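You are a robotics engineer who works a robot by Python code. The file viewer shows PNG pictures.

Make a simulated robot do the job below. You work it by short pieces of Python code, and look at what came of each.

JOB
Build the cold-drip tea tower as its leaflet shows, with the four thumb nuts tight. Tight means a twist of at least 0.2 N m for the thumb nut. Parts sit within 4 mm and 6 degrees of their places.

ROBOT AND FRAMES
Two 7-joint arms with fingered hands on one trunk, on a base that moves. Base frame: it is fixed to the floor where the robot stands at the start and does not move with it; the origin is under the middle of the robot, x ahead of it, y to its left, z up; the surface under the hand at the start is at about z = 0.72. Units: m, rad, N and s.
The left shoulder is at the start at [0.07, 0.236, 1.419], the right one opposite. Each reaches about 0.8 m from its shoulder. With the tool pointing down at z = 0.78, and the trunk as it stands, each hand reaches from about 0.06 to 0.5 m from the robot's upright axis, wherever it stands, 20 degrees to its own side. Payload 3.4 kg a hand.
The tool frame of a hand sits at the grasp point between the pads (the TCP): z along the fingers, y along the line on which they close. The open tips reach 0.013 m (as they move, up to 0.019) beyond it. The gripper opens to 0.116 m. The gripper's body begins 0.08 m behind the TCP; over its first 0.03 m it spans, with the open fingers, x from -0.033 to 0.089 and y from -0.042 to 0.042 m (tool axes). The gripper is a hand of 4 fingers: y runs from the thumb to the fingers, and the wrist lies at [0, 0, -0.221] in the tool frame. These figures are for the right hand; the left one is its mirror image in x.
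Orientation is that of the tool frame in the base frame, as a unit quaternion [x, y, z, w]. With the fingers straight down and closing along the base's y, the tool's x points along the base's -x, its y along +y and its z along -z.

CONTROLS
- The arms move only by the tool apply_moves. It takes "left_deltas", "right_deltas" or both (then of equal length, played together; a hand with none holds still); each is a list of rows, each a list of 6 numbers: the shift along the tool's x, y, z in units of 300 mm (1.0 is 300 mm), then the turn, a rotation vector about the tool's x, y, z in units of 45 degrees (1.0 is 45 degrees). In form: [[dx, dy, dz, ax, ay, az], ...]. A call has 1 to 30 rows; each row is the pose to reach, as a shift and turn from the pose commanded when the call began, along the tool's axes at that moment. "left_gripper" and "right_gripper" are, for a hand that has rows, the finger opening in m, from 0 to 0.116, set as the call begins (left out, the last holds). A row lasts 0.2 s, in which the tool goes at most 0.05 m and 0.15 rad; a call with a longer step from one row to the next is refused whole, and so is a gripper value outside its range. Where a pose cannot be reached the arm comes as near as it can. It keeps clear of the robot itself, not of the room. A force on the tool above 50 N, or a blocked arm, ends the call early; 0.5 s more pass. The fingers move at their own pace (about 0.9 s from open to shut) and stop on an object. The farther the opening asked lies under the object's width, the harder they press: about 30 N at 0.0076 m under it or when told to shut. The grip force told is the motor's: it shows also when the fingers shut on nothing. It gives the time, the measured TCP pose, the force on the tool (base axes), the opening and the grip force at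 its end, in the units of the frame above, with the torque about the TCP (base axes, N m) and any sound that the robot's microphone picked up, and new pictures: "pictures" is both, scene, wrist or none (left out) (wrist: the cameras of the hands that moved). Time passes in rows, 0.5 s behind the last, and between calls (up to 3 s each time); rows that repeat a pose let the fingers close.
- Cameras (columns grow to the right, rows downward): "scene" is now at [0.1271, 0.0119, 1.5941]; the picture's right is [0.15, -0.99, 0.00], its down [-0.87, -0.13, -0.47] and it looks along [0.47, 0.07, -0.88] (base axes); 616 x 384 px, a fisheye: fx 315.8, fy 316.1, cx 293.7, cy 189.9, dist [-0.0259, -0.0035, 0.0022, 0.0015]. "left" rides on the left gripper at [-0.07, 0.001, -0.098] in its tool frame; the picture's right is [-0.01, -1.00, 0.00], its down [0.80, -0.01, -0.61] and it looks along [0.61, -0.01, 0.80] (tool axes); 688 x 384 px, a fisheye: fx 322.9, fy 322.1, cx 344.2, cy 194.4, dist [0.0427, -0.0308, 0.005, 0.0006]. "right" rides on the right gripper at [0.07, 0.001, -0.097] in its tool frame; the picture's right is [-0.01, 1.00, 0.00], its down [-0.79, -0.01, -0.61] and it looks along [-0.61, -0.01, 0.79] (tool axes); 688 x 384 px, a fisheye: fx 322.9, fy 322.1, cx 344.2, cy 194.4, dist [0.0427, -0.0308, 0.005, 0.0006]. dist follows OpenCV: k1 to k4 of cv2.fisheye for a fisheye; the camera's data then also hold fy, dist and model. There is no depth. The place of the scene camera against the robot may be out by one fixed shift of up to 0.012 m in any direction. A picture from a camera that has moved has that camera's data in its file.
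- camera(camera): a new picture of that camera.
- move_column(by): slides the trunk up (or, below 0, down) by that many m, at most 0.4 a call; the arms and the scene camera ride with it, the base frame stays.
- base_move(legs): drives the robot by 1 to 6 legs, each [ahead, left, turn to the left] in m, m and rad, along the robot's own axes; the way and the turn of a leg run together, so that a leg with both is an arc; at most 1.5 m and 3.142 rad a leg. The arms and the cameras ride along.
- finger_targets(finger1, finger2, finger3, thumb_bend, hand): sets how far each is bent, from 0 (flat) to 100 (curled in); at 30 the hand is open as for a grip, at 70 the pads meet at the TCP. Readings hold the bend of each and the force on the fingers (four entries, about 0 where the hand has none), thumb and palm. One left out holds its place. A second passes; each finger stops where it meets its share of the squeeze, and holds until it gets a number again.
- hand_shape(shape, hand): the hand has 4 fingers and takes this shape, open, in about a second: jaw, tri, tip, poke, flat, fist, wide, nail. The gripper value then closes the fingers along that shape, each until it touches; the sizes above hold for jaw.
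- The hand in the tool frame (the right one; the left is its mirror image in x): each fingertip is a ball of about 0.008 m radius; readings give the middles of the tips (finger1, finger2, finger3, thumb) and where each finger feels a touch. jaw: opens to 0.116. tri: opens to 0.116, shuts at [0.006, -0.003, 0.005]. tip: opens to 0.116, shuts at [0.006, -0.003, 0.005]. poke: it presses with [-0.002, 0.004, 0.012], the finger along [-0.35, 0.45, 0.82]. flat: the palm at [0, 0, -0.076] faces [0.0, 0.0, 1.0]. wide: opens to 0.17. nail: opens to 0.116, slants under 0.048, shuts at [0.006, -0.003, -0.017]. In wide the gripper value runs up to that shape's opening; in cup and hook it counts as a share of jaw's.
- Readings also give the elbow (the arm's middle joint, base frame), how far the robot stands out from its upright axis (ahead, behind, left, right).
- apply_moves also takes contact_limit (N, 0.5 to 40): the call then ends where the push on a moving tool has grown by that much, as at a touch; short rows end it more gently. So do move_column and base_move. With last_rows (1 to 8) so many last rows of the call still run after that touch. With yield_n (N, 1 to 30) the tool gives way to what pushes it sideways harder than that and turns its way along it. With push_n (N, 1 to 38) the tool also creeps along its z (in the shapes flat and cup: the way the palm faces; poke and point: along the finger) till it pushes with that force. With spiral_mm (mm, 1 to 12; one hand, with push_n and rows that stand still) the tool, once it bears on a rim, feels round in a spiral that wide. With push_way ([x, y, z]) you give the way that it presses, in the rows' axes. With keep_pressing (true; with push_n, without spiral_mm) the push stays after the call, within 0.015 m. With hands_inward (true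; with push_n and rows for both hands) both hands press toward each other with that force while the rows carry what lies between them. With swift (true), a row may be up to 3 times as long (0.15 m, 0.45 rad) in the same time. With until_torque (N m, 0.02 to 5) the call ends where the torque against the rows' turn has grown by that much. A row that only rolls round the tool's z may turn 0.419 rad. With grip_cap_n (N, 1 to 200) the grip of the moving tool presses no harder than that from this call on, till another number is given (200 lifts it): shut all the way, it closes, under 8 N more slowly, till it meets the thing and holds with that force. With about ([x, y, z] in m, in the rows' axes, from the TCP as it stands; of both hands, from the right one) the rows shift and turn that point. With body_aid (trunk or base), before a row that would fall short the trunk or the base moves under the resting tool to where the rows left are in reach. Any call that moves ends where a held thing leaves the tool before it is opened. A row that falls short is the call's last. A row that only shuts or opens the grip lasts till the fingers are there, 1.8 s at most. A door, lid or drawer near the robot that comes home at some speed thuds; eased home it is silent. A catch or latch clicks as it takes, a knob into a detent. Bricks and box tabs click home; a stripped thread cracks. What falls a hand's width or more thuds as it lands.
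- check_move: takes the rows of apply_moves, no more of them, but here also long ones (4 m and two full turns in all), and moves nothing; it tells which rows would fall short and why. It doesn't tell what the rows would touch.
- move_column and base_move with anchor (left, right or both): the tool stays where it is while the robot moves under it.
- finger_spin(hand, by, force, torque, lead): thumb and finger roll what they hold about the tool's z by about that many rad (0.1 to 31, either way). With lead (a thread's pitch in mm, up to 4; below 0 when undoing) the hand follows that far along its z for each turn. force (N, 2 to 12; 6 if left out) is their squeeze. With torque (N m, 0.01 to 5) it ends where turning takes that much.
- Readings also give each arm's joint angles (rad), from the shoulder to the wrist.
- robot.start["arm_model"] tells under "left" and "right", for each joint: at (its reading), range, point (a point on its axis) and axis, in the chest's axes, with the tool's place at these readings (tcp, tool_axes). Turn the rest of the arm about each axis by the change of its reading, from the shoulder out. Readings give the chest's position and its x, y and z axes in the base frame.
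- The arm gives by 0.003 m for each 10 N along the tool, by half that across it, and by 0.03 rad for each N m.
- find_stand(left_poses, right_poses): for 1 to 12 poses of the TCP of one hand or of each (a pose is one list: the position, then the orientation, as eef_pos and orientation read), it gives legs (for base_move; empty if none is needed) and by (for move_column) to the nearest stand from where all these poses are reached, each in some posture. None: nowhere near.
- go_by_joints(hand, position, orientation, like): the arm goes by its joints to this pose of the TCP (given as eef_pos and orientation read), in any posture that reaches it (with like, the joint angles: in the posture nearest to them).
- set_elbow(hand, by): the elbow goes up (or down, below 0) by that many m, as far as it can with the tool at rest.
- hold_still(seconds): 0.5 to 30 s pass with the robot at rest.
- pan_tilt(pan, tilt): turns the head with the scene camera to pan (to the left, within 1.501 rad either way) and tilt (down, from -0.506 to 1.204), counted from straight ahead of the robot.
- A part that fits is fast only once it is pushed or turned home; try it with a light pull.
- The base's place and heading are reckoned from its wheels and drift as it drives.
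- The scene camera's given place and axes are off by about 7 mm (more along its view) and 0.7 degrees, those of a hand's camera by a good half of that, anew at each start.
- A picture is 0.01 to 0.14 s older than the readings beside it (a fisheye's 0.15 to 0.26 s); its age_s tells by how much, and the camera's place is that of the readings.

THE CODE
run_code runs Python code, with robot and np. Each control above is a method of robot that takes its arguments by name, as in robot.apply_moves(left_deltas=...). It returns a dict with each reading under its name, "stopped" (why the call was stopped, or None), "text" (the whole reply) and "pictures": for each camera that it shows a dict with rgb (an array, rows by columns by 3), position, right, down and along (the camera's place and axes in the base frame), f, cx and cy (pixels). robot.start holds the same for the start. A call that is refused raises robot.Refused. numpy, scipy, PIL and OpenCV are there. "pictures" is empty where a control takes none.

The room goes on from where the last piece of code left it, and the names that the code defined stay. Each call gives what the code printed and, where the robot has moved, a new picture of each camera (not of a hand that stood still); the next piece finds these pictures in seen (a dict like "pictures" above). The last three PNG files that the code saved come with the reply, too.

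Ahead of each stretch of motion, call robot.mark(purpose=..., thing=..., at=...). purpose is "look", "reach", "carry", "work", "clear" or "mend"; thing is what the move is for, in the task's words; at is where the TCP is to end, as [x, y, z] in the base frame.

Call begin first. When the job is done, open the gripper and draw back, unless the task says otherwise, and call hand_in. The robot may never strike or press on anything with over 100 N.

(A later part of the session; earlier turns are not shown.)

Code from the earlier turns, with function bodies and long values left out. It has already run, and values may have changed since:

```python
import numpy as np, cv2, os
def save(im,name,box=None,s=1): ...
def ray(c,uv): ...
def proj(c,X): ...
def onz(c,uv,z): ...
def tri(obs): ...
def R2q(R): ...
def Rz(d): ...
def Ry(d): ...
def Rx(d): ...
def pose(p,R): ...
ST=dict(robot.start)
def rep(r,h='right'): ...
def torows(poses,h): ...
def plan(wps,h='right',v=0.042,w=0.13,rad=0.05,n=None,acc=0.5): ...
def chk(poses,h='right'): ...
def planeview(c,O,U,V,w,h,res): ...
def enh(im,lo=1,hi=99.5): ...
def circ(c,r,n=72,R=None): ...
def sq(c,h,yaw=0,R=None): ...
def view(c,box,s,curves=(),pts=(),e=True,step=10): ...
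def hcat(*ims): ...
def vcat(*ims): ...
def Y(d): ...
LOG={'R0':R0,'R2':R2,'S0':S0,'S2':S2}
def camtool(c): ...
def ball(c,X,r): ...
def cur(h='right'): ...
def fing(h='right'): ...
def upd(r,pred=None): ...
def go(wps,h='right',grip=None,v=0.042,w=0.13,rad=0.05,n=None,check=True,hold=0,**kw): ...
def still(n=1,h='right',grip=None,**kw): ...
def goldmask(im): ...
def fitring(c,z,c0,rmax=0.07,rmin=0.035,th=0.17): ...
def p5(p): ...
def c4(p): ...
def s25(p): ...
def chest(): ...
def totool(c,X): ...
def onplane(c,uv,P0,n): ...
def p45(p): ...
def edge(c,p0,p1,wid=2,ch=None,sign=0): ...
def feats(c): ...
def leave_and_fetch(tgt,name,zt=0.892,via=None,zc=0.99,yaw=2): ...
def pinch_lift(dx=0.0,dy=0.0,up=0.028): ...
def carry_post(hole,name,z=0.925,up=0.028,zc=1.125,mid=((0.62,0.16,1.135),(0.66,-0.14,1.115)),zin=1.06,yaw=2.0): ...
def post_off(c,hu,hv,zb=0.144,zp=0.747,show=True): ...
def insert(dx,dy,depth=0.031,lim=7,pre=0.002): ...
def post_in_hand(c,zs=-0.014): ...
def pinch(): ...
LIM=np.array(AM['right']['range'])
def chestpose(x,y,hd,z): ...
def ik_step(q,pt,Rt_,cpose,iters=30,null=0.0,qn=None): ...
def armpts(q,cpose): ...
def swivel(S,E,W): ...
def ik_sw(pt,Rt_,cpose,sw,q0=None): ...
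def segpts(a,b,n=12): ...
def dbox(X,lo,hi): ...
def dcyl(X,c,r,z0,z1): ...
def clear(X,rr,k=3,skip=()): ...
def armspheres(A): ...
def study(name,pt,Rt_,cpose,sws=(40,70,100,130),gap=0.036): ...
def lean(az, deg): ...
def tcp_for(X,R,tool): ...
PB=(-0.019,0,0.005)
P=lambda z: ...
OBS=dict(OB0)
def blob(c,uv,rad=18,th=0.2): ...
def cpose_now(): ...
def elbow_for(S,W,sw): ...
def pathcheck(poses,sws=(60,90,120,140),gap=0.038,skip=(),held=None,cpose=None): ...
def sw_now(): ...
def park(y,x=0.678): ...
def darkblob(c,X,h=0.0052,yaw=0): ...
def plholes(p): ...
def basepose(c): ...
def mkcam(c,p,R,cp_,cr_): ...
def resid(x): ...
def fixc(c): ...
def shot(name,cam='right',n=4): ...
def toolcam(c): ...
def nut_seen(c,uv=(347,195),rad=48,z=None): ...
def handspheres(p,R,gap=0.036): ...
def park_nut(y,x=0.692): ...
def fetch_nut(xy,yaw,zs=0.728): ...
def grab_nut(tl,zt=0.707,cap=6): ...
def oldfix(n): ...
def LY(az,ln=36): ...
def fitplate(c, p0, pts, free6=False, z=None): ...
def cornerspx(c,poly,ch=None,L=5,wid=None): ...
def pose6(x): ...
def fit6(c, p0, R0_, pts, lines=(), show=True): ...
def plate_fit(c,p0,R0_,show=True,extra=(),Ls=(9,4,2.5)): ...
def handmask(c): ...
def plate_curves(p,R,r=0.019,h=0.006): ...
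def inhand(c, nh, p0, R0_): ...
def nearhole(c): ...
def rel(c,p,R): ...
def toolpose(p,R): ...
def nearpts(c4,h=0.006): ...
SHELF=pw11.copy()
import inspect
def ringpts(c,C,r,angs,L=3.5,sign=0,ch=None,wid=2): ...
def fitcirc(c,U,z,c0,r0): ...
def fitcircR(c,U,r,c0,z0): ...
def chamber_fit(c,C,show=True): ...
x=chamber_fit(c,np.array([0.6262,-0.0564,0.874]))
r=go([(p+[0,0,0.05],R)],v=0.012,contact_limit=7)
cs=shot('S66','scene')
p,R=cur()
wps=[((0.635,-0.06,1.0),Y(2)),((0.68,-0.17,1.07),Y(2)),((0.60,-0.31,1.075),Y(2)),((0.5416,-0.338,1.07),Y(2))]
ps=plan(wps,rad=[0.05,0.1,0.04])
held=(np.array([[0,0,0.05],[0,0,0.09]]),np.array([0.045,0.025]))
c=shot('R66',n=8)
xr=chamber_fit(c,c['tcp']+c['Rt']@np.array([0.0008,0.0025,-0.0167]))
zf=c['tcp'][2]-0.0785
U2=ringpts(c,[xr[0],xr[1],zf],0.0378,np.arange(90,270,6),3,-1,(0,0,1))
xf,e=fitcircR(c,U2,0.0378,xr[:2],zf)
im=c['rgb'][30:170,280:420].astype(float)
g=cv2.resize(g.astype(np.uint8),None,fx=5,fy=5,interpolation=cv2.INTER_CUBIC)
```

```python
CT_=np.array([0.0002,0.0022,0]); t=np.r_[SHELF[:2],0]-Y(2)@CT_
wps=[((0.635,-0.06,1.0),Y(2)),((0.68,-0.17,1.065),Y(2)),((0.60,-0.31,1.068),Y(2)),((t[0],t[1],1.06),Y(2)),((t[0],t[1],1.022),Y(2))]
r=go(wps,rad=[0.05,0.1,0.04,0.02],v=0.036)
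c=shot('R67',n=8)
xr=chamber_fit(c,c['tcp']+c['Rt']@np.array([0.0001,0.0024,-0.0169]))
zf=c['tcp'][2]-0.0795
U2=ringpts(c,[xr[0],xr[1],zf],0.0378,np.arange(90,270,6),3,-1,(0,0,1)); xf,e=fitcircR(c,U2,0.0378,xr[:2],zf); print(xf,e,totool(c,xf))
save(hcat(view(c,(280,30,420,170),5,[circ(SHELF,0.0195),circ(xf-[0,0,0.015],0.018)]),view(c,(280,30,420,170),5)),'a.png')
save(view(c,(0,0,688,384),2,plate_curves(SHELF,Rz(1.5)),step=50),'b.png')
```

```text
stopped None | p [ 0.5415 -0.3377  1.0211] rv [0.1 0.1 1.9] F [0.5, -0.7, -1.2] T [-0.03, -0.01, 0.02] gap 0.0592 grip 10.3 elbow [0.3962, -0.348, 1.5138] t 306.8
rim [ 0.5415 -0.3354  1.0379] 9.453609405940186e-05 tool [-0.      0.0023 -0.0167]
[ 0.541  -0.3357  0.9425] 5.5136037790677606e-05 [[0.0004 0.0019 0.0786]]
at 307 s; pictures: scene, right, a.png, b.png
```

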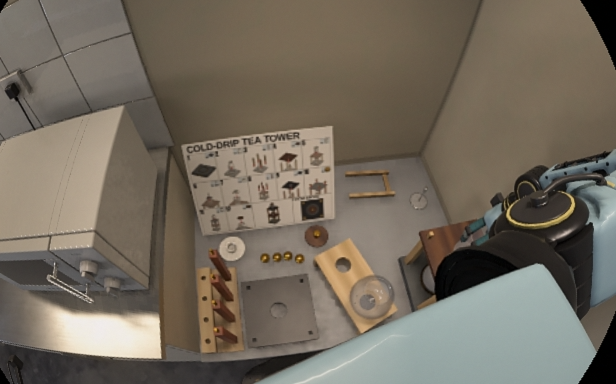

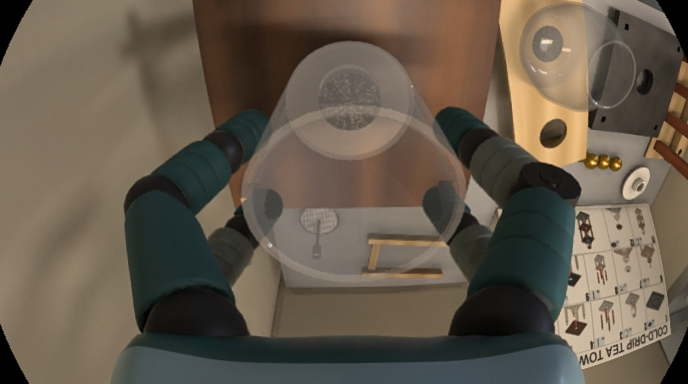

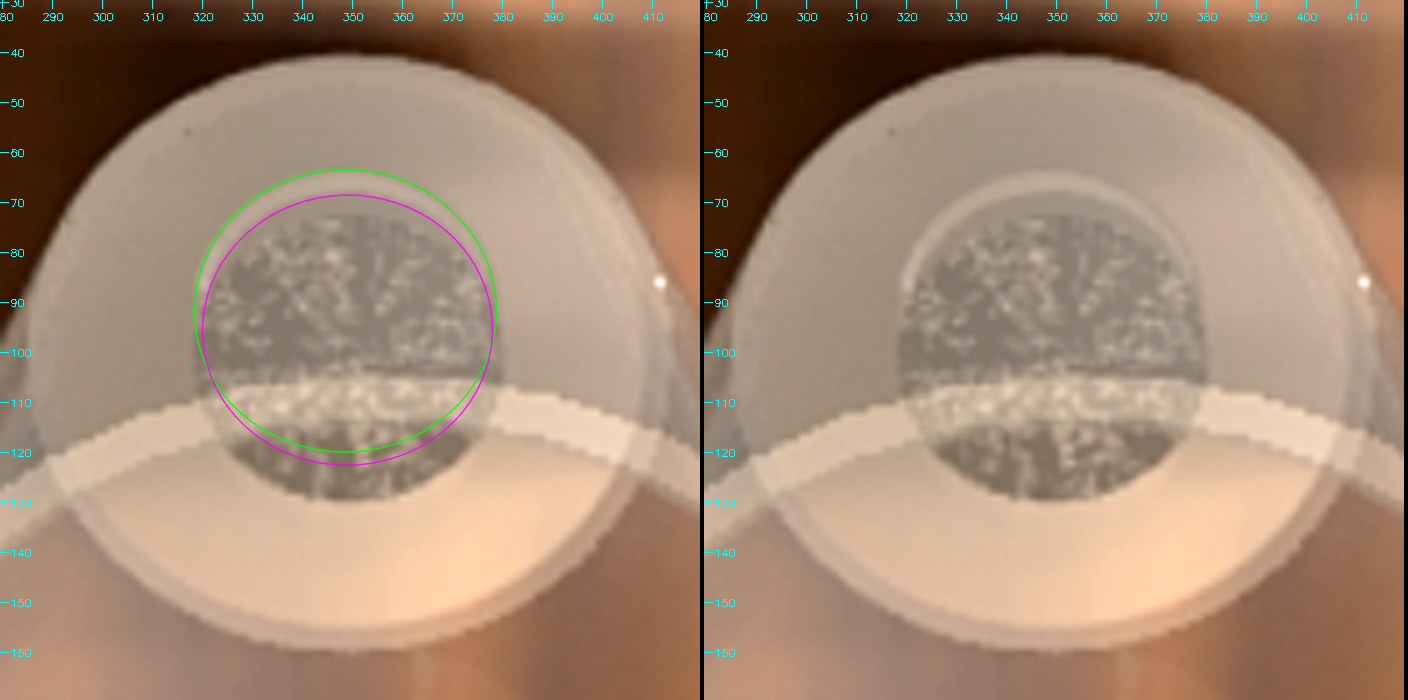

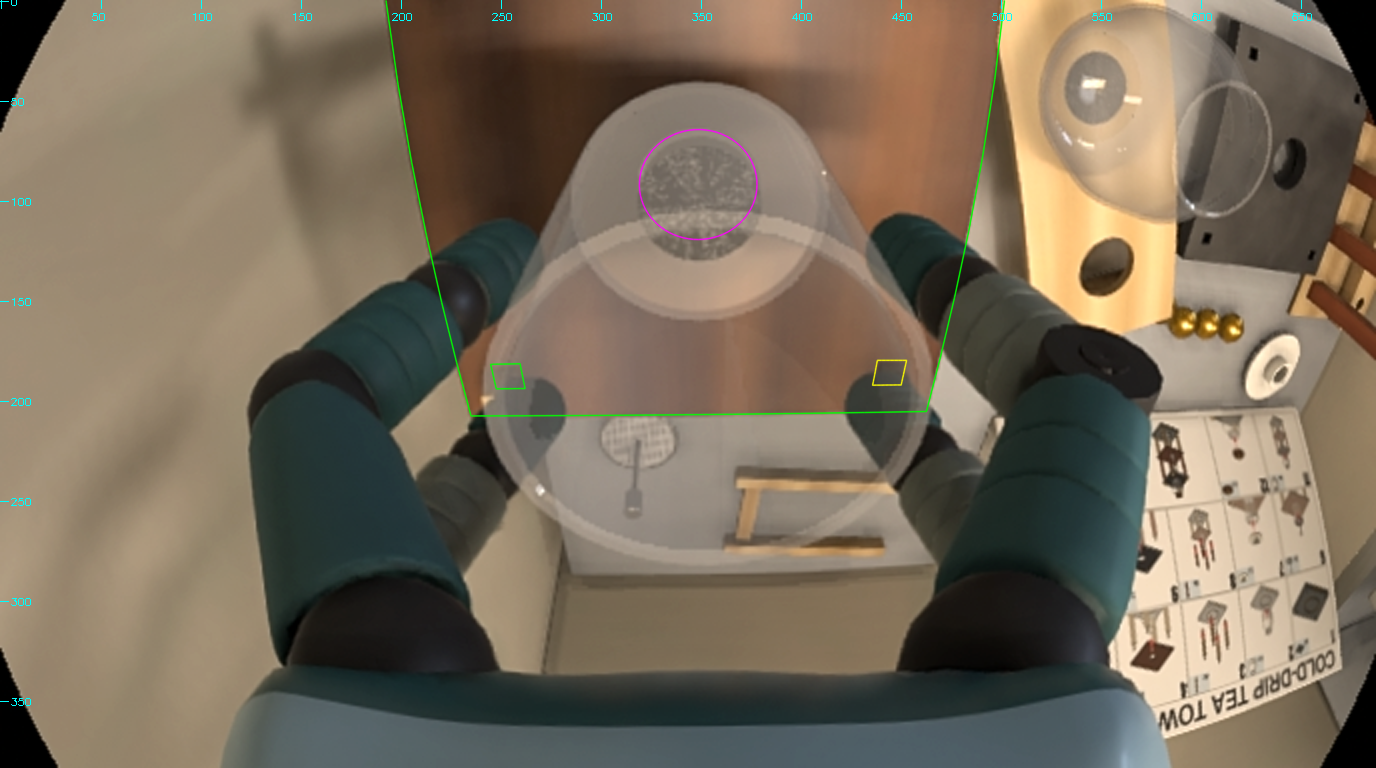

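```python
r=insert(0.0004,-0.0001,depth=0.026,lim=3)
c=shot('R68',n=4)
xr=chamber_fit(c,c['tcp']+c['Rt']@np.array([0.0001,0.0024,-0.0169]))
save(hcat(view(c,(280,30,420,170),5,[circ(SHELF,0.0195),circ(SHELF,0.0378)]),view(c,(280,30,420,170),5)),'a.png')
```

```text
stopped stopped in row 10 (right hand): the force on the tool changed by as much as was asked; the commanded pose now lies on the row's line, as far along as the tool got | p [ 0.5405 -0.3394  1.0034] rv [0.2 0.1 1.9] F [0.3, 0.2, -1.0] T [0.01, -0.01, 0.01] gap 0.0589 grip 9.6 elbow [0.4108, -0.3523, 1.4989] t 309.2
rim [ 0.5402 -0.3371  1.0202] 7.6012341432799e-05 tool [ 0.0002  0.0024 -0.0169]
at 309 s; pictures: scene, right, a.png
```

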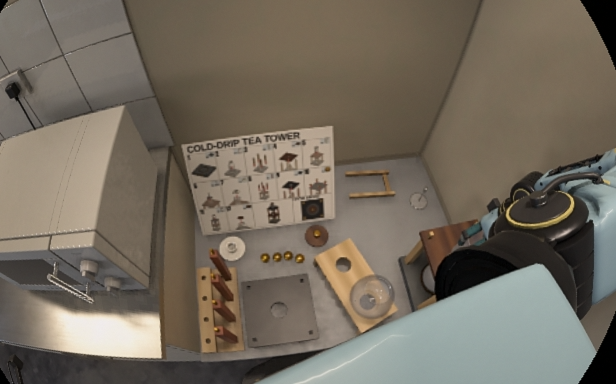

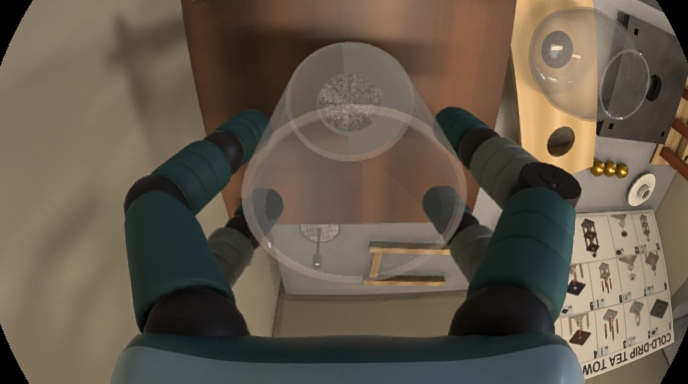

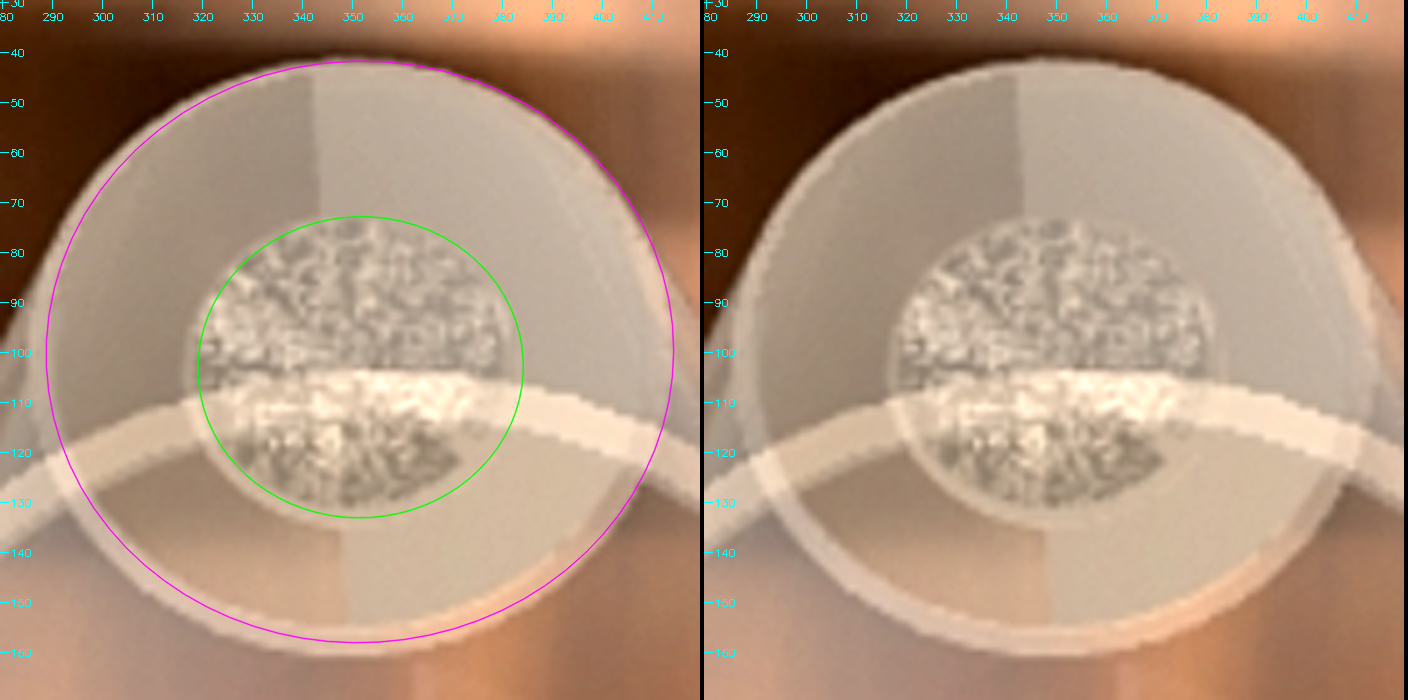

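```python
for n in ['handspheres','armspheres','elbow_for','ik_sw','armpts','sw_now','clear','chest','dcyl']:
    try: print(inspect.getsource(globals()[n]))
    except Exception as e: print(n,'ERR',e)
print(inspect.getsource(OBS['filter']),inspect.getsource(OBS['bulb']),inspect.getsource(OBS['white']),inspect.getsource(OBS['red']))
print(list(LOG.keys()))
print(chest())
```

```text
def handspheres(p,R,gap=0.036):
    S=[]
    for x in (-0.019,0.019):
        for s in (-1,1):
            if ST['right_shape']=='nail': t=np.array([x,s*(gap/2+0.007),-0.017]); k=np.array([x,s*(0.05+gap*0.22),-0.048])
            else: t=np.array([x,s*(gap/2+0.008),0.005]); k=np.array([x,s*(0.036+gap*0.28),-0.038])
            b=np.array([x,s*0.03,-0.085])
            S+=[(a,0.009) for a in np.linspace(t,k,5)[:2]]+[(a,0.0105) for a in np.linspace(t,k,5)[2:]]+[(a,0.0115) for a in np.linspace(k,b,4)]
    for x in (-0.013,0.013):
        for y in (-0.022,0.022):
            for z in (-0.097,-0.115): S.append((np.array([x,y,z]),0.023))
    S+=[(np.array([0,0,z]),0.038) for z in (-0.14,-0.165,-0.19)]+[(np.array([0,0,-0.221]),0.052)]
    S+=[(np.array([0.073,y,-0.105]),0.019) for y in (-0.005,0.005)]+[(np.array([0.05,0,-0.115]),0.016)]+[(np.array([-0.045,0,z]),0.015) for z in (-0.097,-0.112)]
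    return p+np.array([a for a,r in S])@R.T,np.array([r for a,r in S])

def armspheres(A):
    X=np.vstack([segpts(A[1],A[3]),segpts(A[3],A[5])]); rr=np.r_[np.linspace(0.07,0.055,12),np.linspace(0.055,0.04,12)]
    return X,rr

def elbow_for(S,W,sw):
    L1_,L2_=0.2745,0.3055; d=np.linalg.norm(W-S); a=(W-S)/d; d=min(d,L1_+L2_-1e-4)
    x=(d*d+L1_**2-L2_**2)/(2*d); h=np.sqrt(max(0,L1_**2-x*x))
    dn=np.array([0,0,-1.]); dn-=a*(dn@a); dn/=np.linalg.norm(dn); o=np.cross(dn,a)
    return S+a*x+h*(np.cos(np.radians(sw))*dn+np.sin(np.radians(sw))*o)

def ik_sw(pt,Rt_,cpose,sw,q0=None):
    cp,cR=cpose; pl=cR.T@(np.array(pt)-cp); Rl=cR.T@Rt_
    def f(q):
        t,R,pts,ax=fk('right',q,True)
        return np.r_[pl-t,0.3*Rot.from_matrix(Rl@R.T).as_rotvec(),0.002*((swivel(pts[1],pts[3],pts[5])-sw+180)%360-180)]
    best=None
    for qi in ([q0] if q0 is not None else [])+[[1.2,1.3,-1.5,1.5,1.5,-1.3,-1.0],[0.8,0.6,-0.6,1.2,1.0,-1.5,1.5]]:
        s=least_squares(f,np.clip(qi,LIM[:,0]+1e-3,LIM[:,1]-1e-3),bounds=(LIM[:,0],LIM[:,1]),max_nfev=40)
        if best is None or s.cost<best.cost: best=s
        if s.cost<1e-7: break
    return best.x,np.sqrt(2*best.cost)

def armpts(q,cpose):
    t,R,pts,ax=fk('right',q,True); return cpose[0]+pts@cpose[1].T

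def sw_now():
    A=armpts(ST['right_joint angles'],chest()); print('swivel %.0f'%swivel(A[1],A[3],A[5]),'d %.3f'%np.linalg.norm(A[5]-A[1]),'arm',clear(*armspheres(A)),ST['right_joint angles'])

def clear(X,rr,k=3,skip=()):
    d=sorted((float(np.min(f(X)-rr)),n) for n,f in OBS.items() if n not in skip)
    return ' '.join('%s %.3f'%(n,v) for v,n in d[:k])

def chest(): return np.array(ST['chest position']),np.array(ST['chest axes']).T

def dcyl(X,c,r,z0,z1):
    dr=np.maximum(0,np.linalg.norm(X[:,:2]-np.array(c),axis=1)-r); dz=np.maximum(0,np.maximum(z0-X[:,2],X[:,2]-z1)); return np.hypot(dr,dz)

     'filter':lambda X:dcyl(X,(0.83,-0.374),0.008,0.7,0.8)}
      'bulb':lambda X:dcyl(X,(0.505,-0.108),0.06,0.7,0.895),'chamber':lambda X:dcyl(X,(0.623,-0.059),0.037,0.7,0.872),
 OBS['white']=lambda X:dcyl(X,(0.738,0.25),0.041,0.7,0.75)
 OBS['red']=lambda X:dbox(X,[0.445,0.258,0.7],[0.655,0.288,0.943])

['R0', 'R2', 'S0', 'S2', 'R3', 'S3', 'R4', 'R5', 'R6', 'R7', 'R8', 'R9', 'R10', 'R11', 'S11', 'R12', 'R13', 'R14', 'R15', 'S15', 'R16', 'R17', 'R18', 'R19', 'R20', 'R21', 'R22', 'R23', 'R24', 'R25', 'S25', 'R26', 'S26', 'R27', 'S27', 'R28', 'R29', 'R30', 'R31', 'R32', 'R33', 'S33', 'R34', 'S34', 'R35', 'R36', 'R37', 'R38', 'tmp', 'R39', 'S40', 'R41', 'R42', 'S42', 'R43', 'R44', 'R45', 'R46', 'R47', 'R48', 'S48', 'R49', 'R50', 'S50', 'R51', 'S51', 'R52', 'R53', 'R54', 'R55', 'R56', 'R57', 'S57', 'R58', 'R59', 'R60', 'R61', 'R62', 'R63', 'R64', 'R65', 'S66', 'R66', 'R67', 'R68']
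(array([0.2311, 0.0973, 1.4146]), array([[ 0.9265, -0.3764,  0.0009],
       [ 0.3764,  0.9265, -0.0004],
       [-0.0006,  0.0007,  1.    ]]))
at 309 s; pictures: none, as the robot has not moved
```

```python
FI=np.array([0.828,-0.375])
ims=[]
for n in ['R58','R60','R62','R64','R66','R67']:
    c=LOG[n]; u=proj(c,np.r_[FI,0.76])[0]
    ims.append(view(c,(u[0]-40,u[1]-40,u[0]+40,u[1]+40),6,[circ(np.r_[FI,0.722],0.0325),circ(np.r_[FI,0.80],0.0065),circ(np.r_[FI,0.777],0.0065)]))
save(np.vstack([hcat(*ims[:3]),hcat(*ims[3:])]),'a.png')
```

```text
at 309 s; pictures: a.png
```

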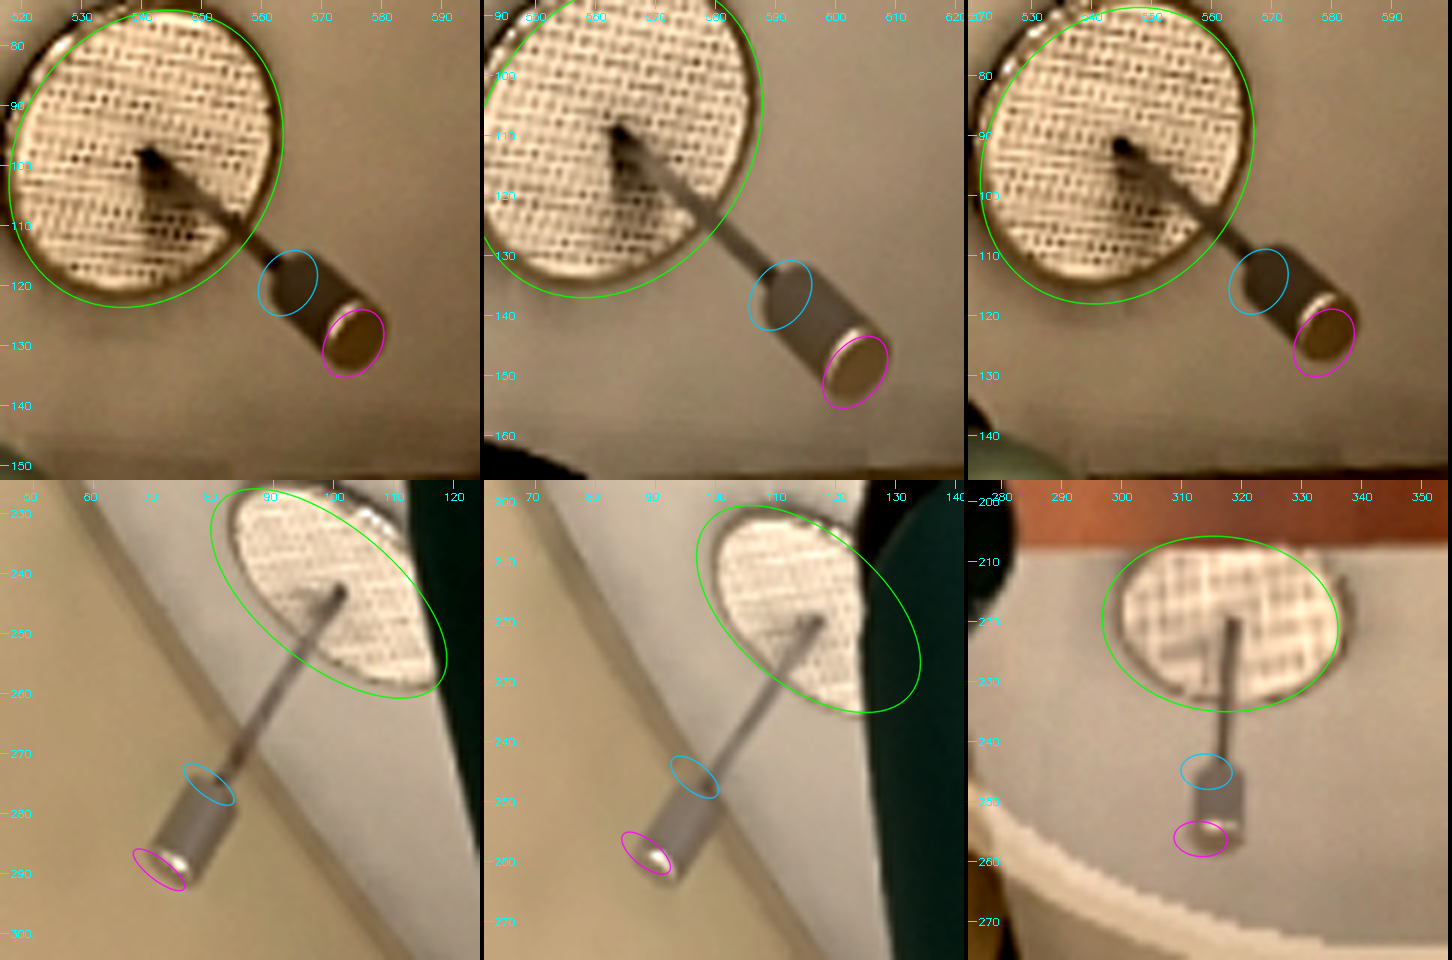

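```python
TC=np.array([0.5410,-0.3362])
OBS['chamber']=lambda X:dcyl(X,TC,0.038,0.919,1.02)
FI=np.array([0.828,-0.372]); cp,cR=chest()
for zt in (1.26,):
  cpo=(np.r_[cp[:2],zt],cR)
  for yw in (2,-30):
    study('filter %d'%yw,tcp_for(np.r_[FI,0.796],Y(yw),PB),Y(yw),cpo,sws=(60,100,130),gap=0.066)
  for z in (1.105,1.005):
    study('tower %.2f'%z,tcp_for(np.r_[TC,z],Y(2),PB),Y(2),cpo,sws=(60,100,130,160),gap=0.066)
print(LIM.T)
study('white',tcp_for(np.r_[0.738,0.25,0.742],Y(45),PB),Y(45),(np.r_[cp[:2],1.24],cR),sws=(60,100),gap=0.05)
sw_now()
```

```text
filter 2 hand: filter 0.022 wall 0.032 shelf 0.079
   sw 60 err 0.000 d 0.561 [ 0.31  0.94 -0.05  0.71  0.94 -1.32 -1.88] elbow [ 0.54 -0.27  1.11] chamber 0.030 wall 0.058
   sw 100 err 0.000 d 0.561 [ 0.55  1.17 -0.91  0.71  1.58 -1.1  -1.81] elbow [ 0.55 -0.29  1.16] wall 0.058 chamber 0.060
   sw 130 err 0.000 d 0.561 [ 1.04  1.2  -1.86  0.71  2.1  -0.94 -1.86] elbow [ 0.57 -0.28  1.19] wall 0.058 chamber 0.086
filter -30 hand: filter 0.023 wall 0.040 shelf 0.090
   sw 60 err 0.000 d 0.558 [ 0.3   0.94 -0.05  0.75  0.94 -1.33 -1.29] elbow [ 0.53 -0.27  1.11] chamber 0.028 wall 0.068
   sw 100 err 0.000 d 0.558 [ 0.55  1.17 -0.92  0.75  1.57 -1.1  -1.21] elbow [ 0.55 -0.29  1.16] chamber 0.061 wall 0.068
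   sw 130 err 0.000 d 0.558 [ 1.08  1.2  -1.9   0.75  2.09 -0.93 -1.26] elbow [ 0.57 -0.28  1.19] wall 0.068 chamber 0.089
tower 1.10 hand: chamber 0.076 wall 0.077 postNL 0.165
   sw 60 err 0.021 d 0.293 [ 1.88  2.57 -1.37  2.28  1.61 -2.01 -1.52] elbow [ 0.26 -0.33  1.2 ] wall 0.100 chamber 0.221
   sw 100 err 0.030 d 0.305 [ 1.4   2.57 -1.28  2.24  1.81 -1.69 -1.52] elbow [ 0.25 -0.34  1.3 ] wall 0.099 chamber 0.261
   sw 130 err 0.058 d 0.322 [ 0.98  2.57 -1.23  2.17  1.99 -1.4  -1.59] elbow [ 0.29 -0.32  1.39] wall 0.096 chamber 0.258
   sw 160 err 0.089 d 0.346 [ 0.59  2.57 -1.23  2.06  2.23 -1.14 -1.78] elbow [ 0.34 -0.3   1.44] wall 0.075 chamber 0.235
tower 1.00 hand: chamber -0.006 postNL 0.072 postNR 0.073
   sw 60 err 0.039 d 0.305 [ 2.07  2.57 -1.76  2.23  1.3  -1.96 -1.55] elbow [ 0.28 -0.33  1.15] wall 0.099 chamber 0.147
   sw 100 err 0.022 d 0.294 [ 1.39  2.57 -1.64  2.28  1.58 -1.39 -1.51] elbow [ 0.25 -0.34  1.3 ] wall 0.098 chamber 0.168
   sw 130 err 0.020 d 0.294 [ 0.85  2.57 -1.54  2.28  1.83 -0.95 -1.58] elbow [ 0.3  -0.32  1.4 ] wall 0.101 chamber 0.161
   sw 160 err 0.029 d 0.301 [ 0.33  2.57 -1.45  2.25  2.27 -0.56 -1.88] elbow [ 0.39 -0.28  1.46] wall 0.093 chamber 0.149
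[[-1.1519 -0.4014 -2.5656  0.0349 -2.8623 -2.0071 -3.002 ]
 [ 2.9671  2.5656  2.5656  2.5133  2.8623  2.0071  3.002 ]]
white hand: white -0.009 red 0.009 leaflet 0.033
   sw 60 err 0.000 d 0.550 [ 0.88  0.09 -1.26  0.85  0.9  -1.28 -1.22] elbow [ 0.58 -0.01  1.07] red 0.037 bulb 0.133
   sw 100 err 0.000 d 0.550 [ 1.18  0.09 -1.92  0.85  1.51 -1.03 -1.12] elbow [0.61 0.   1.13] red 0.037 leaflet 0.147
swivel 149 d 0.348 arm wall 0.072 chamber 0.165 postNR 0.263 [0.651, 2.094, -1.808, 2.058, 1.506, -0.445, -1.274]
at 309 s; pictures: none, as the robot has not moved
```

```python
p,R=cur()
robot.mark(purpose='clear',thing='glass chamber',at=[float(p[0]),float(p[1]),1.055])
still(1,grip=0.084); fing(); assert max(ST['right_finger forces'])<1
c=shot('R69'); xr=chamber_fit(c,np.r_[TC,1.02])
p,R=cur(); RF=Y(-25); tf=tcp_for(np.r_[FI,0.796],RF,PB)
wps=[((p[0],p[1],1.06),Y(2)),((0.68,-0.345,1.06),Y(-12)),((tf[0],tf[1],0.985),RF)]
ps=plan(wps,rad=[0.02,0.1]); pathcheck(ps[3:],sws=(90,140),gap=0.084)
robot.mark(purpose='reach',thing='steel filter',at=[float(x) for x in tf])
r=go(wps,rad=[0.02,0.1]); sw_now()
c=shot('R70'); u=proj(c,np.r_[FI,0.76])[0]
save(view(c,(u[0]-60,u[1]-60,u[0]+60,u[1]+60),6,[circ(np.r_[FI,0.723],0.0315),circ(np.r_[FI,0.80],0.0065),circ(np.r_[FI,0.777],0.0065)]),'a.png')
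```

```text
stopped None | p [ 0.5406 -0.3394  1.0032] rv [0.2 0.1 1.9] F [-0.6, -0.5, -0.6] T [-0.04, -0.01, -0.02] gap 0.0853 grip 0.0 elbow [0.4083, -0.3514, 1.4995] t 310.2
{'right_finger_gap': 0.0853, 'right_shape': 'tri', 'right_bend': [40.0, 40.0, 41.0, 41.0], 'right_finger forces': [0.1, 0.0, 0.0, 0.1, 0.0, 0.0], 'right_fingertips': [[0.019, 0.051, 0.0056], [-0.0183, 0.0524, 0.0051], [-0.0184, -0.0501, 0.0048], [0.019, -0.0495, 0.0039]], 'right_touch': [[0.0166, 0.036, 0.0048], [-0.0151, 0.0366, 0.005], [-0.0172, -0.0317, 0.0044], [0.016, -0.0306, 0.0042]]}
rim [ 0.5403 -0.3365  1.0204] 5.1014249895845604e-05 tool [ 0.0002  0.0029 -0.0171]
hand: wall 0.034 chamber 0.040 postFR 0.104 postFL 0.111
 arm 90 wall 0.067 back 0.169 chamber 0.211
 arm 140 wall 0.067 back 0.169 chamber 0.223
 d 0.362..0.547 8 rows every row is in reach
stopped None | p [ 0.8111 -0.364   0.985 ] rv [  0.1   0.1 -25. ] F [0.3, -0.3, -0.2] T [0.0, 0.01, -0.01] gap 0.0848 grip 0.1 elbow [0.5481, -0.3068, 1.3458] t 313.0
swivel 112 d 0.546 arm wall 0.064 back 0.170 chamber 0.230 [0.757, 1.311, -1.278, 0.883, 1.756, -1.065, -1.255]
at 313 s; pictures: scene, right, a.png
```

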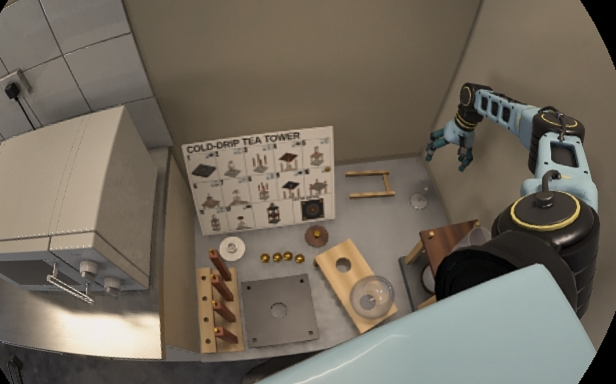

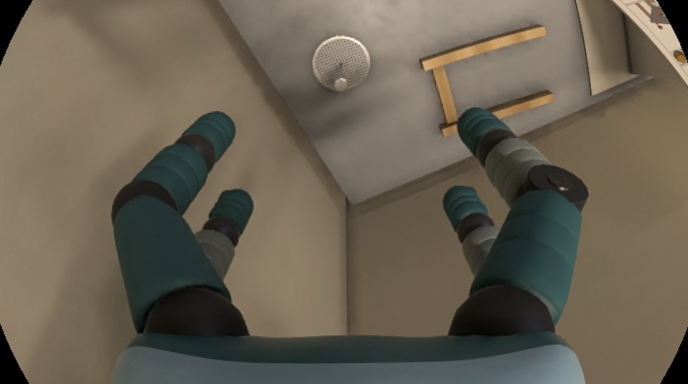

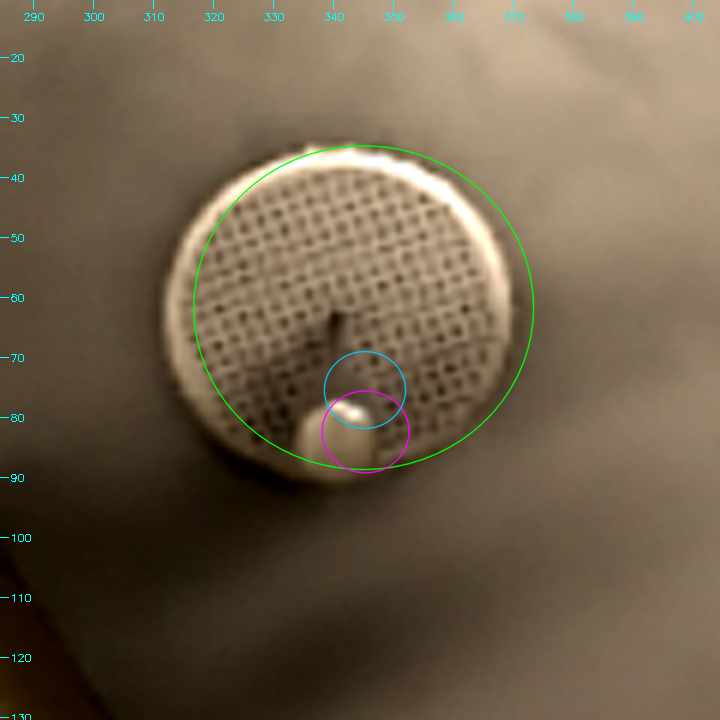

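```python
TC=np.array([0.5404,-0.3364])
r=upd(robot.move_column(by=-0.155)); rep(r); sw_now(); print(chest()[0])
c=shot('R71'); u=proj(c,np.r_[FI,0.76])[0]
FI=np.array([0.8275,-0.3775])
save(view(c,(280,50,420,200),6,[circ(np.r_[FI,0.723],0.032),circ(np.r_[FI,0.80],0.0065),circ(np.r_[FI,0.777],0.0065)]),'a.png')
```

```text
stopped None | p [ 0.8109 -0.3639  0.8297] rv [  0.1  -0.  -25.1] F [1.1, 0.6, 0.1] T [0.02, -0.04, -0.01] gap 0.0848 grip 0.0 elbow [0.5492, -0.3052, 1.1983] t 315.6
swivel 113 d 0.546 arm wall 0.064 chamber 0.090 postFR 0.155 [0.789, 1.316, -1.326, 0.888, 1.772, -1.054, -1.253]
[0.2311 0.0976 1.2598]
at 316 s; pictures: scene, right, left, a.png
```

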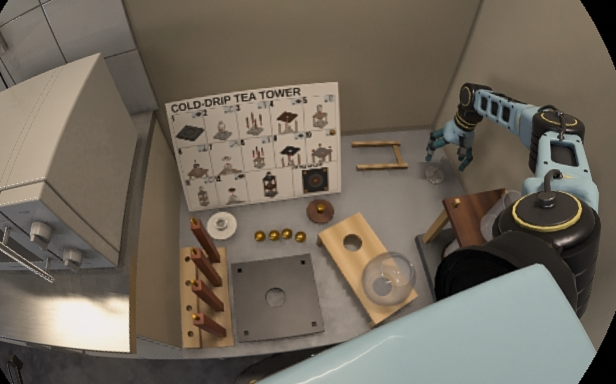

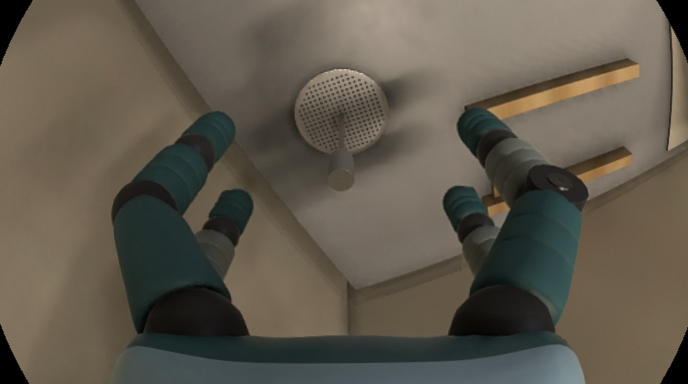

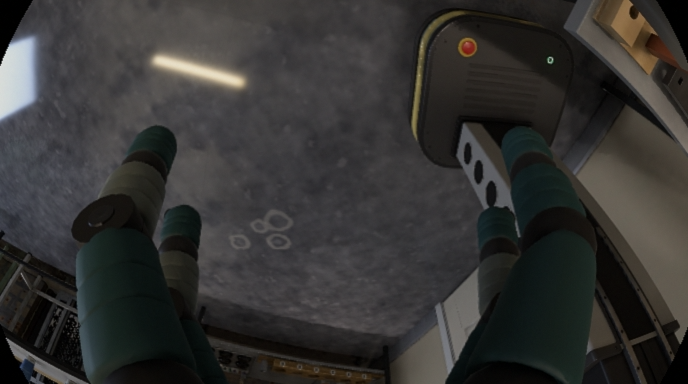

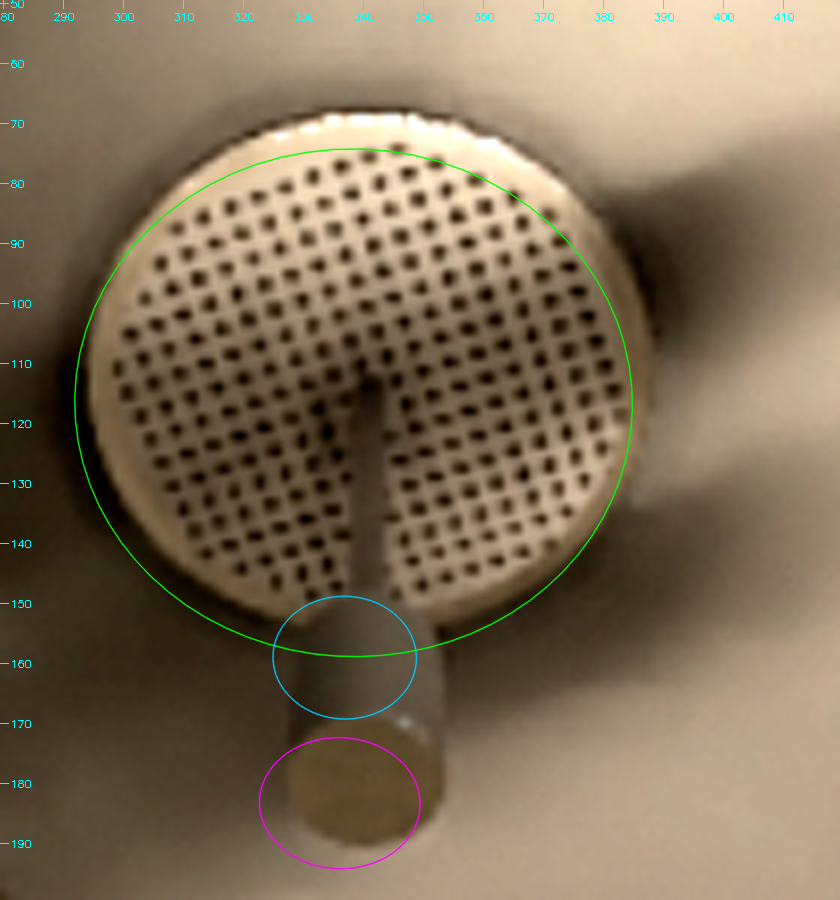

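```python
for zd in (0.720,0.7225,0.725):
    x,e=fitcirc(c,[(294.3,112),(388.5,112),(341,68),(325,153),(358,152.5),(309,80),(374,80)],zd,FI,0.032)
    S0=onz(c,[(341,113.5)],zd)[0]
    d=ray(c,(340.5,179.3))[0]; P0=c['position']; ex=-c['Rt'][:,0]
    t=((x[:2]-P0[:2])@ex[:2])/(d[:2]@ex[:2]); T=P0+t*d
    print(zd,x,S0,T,'R top',np.linalg.norm(np.diff(onz(c,[(327.3,179.3),(353.6,179.3)],T[2]),axis=0))/2)
print(tri([(c,(340.5,179.3)),(LOG['R70'],(340.5,84.5))]),tri([(c,(341,113.5)),(LOG['R70'],(340.3,63))]))
```

```text
0.72 [ 0.8263 -0.3746  0.0329] [ 0.8256 -0.3746  0.72  ] [ 0.8263 -0.3745  0.7997] R top 0.006334545289825164
0.7225 [ 0.8254 -0.3741  0.0325] [ 0.8247 -0.3741  0.7225] [ 0.8254 -0.3741  0.8012] R top 0.006258427188273068
0.725 [ 0.8244 -0.3737  0.0321] [ 0.8237 -0.3736  0.725 ] [ 0.8244 -0.3736  0.8028] R top 0.006182308498692579
(array([ 0.831, -0.377,  0.792]), [0.0, 0.0]) (array([ 0.8325, -0.3784,  0.7013]), [0.0002, 0.0002])
at 316 s; pictures: none, as the robot has not moved
```

```python
FI=np.array([0.8254,-0.3741]); tf=tcp_for(np.r_[FI,0.7962],RF,PB)
r=go([((tf[0],tf[1],0.815),RF),(tf,RF)],v=0.012,rad=0.005); sw_now()
c=shot('R72'); fing()
tips=c['tcp']+np.array(ST['right_fingertips'])@c['Rt'].T
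save(view(c,(200,60,500,260),4,[circ(np.r_[FI,0.7225],0.0325),circ(np.r_[FI,0.8012],0.0063)],pts=list(tips)),'a.png')
```

```text
stopped None | p [ 0.8075 -0.366   0.801 ] rv [  0.1   0.1 -25. ] F [-0.8, 0.5, -0.2] T [0.02, 0.01, 0.0] gap 0.0848 grip 0.0 elbow [0.5554, -0.2932, 1.1783] t 317.0
swivel 114 d 0.556 arm wall 0.061 chamber 0.073 shelf 0.133 [0.738, 1.237, -1.321, 0.775, 1.808, -1.012, -1.314]
{'right_finger_gap': 0.0848, 'right_shape': 'tri', 'right_bend': [41.0, 41.0, 41.0, 41.0], 'right_finger forces': [0.1, 0.0, 0.0, 0.1, 0.0, 0.0], 'right_fingertips': [[0.019, 0.051, 0.0056], [-0.019, 0.0505, 0.0054], [-0.0184, -0.0501, 0.0048], [0.0185, -0.0511, 0.0043]], 'right_touch': [[0.0166, 0.036, 0.0048], [-0.0151, 0.0366, 0.005], [-0.0172, -0.0317, 0.0044], [0.016, -0.0306, 0.0042]]}
at 317 s; pictures: scene, right, a.png
```

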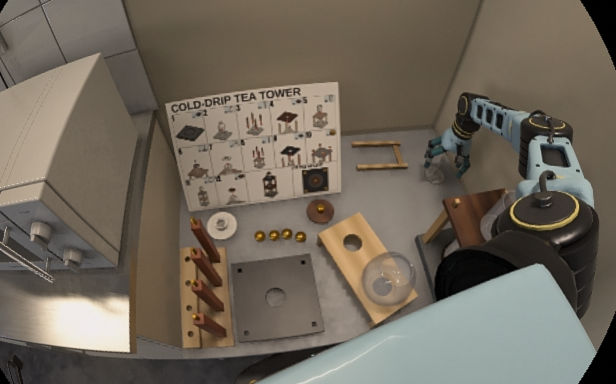

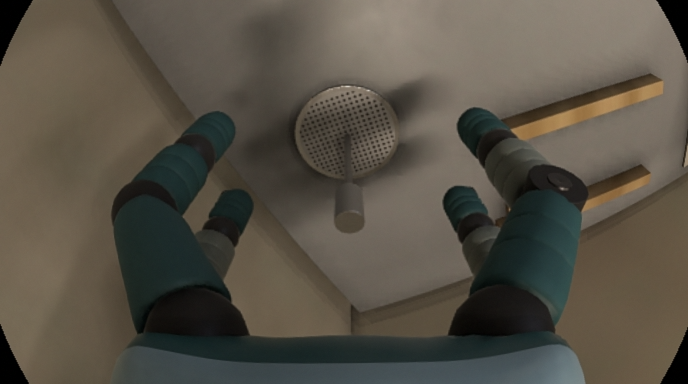

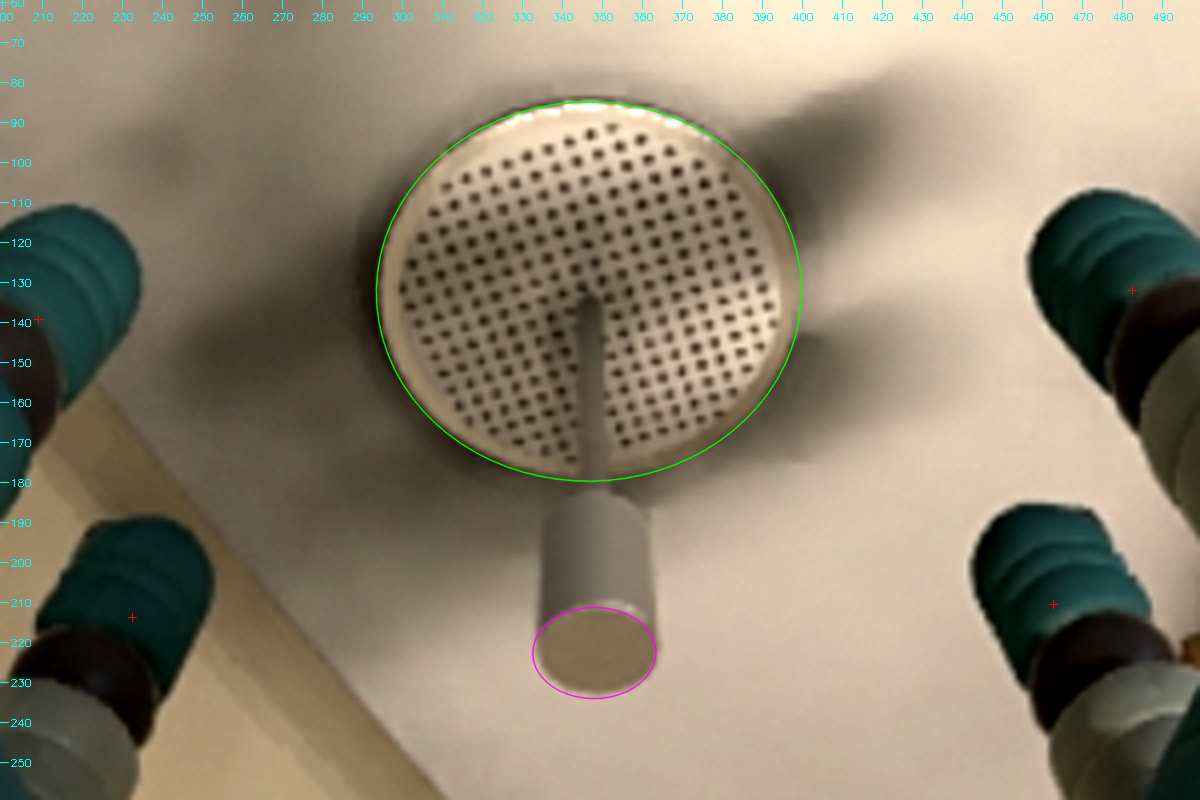

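```python
r=upd(robot.finger_targets(finger2=72,finger3=72,hand='right'),cur()); fing(); rep(r)
c=shot('R73')
tips=c['tcp']+np.array(ST['right_fingertips'])@c['Rt'].T
save(view(c,(200,60,500,330),4,[circ(np.r_[FI,0.7225],0.0325),circ(np.r_[FI,0.8012],0.0063)],pts=list(tips)),'a.png')
```

```text
{'right_finger_gap': 0.086, 'right_shape': 'fingers', 'right_bend': [41.0, 56.0, 56.0, 41.0], 'right_finger forces': [0.1, 0.0, 0.0, 0.0, 0.0, 0.0], 'right_fingertips': [[0.019, 0.051, 0.0056], [-0.0198, 0.028, 0.006], [-0.0189, -0.028, 0.0062], [0.0185, -0.0511, 0.0043]], 'right_touch': [[0.0166, 0.036, 0.0048], [-0.0151, 0.0366, 0.005], [-0.0172, -0.0317, 0.0044], [0.016, -0.0306, 0.0042]]}
stopped None | p [ 0.8072 -0.3661  0.8009] rv [  0.1   0.1 -25. ] F [-0.3, -0.3, 0.1] T [-0.01, 0.0, 0.06] gap 0.086 grip 0.1 elbow [0.5554, -0.2932, 1.1783] t 318.4
at 318 s; pictures: scene, a.png
```

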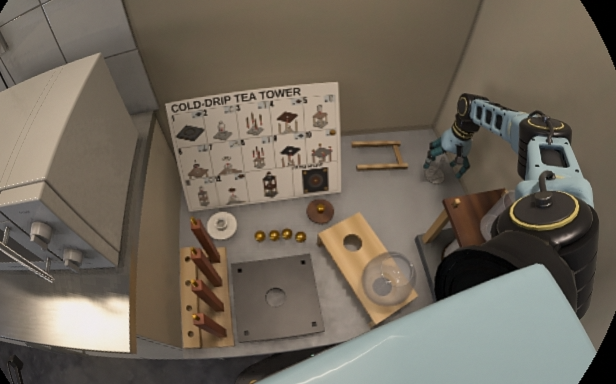

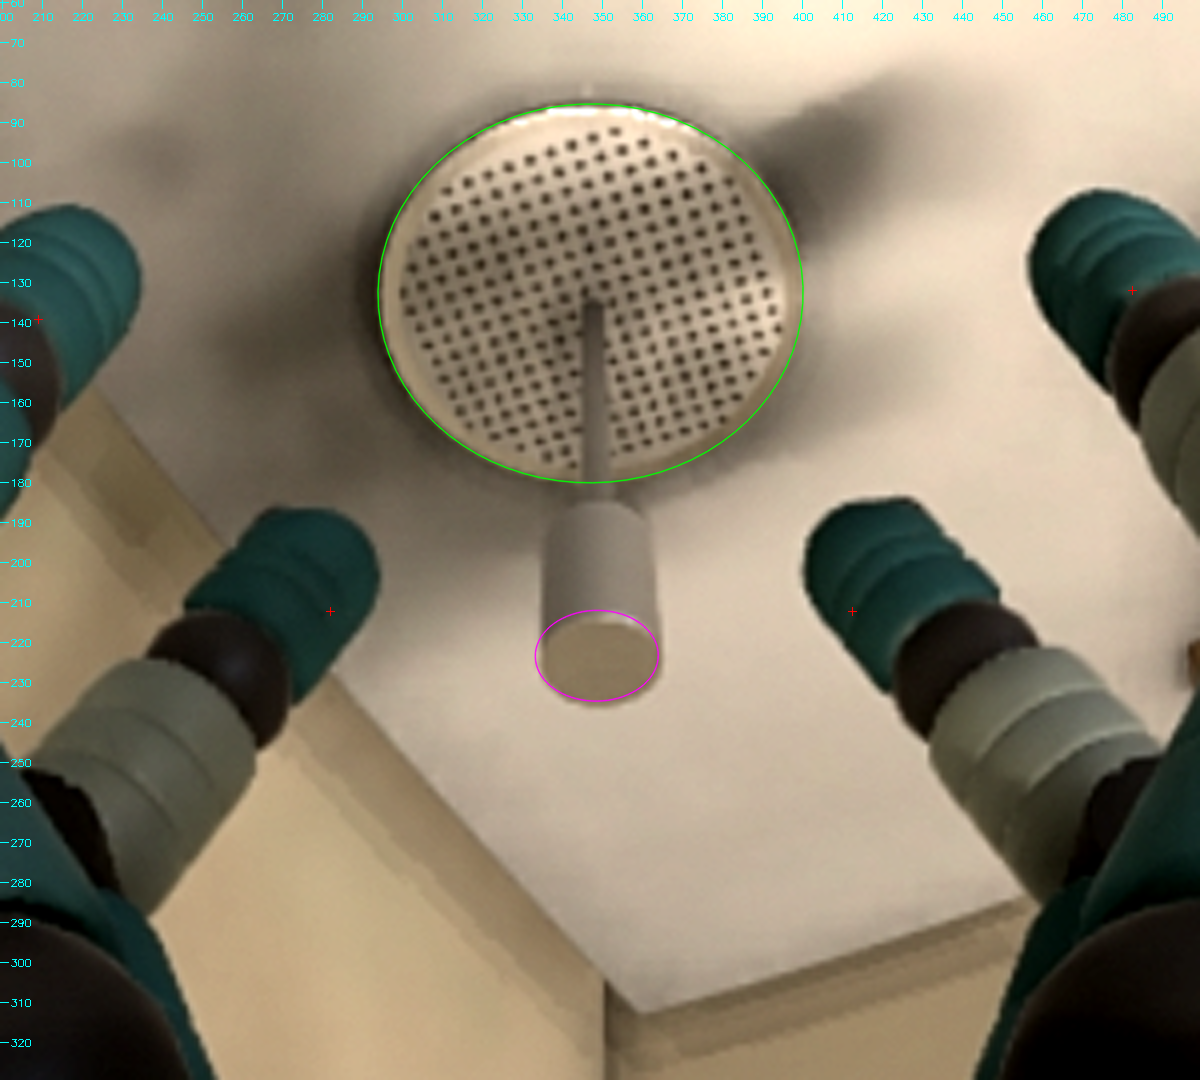

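```python
r=robot.camera(camera='right'); print({k:v for k,v in r.items() if k not in('pictures','text')})
c=shot('R73')
save(view(c,(200,60,500,330),4,[circ(np.r_[FI,0.7225],0.0325),circ(np.r_[FI,0.8012],0.0063)]),'a.png')
```

```text
{'stopped': None, 'taken': ''}
at 318 s; pictures: a.png
```

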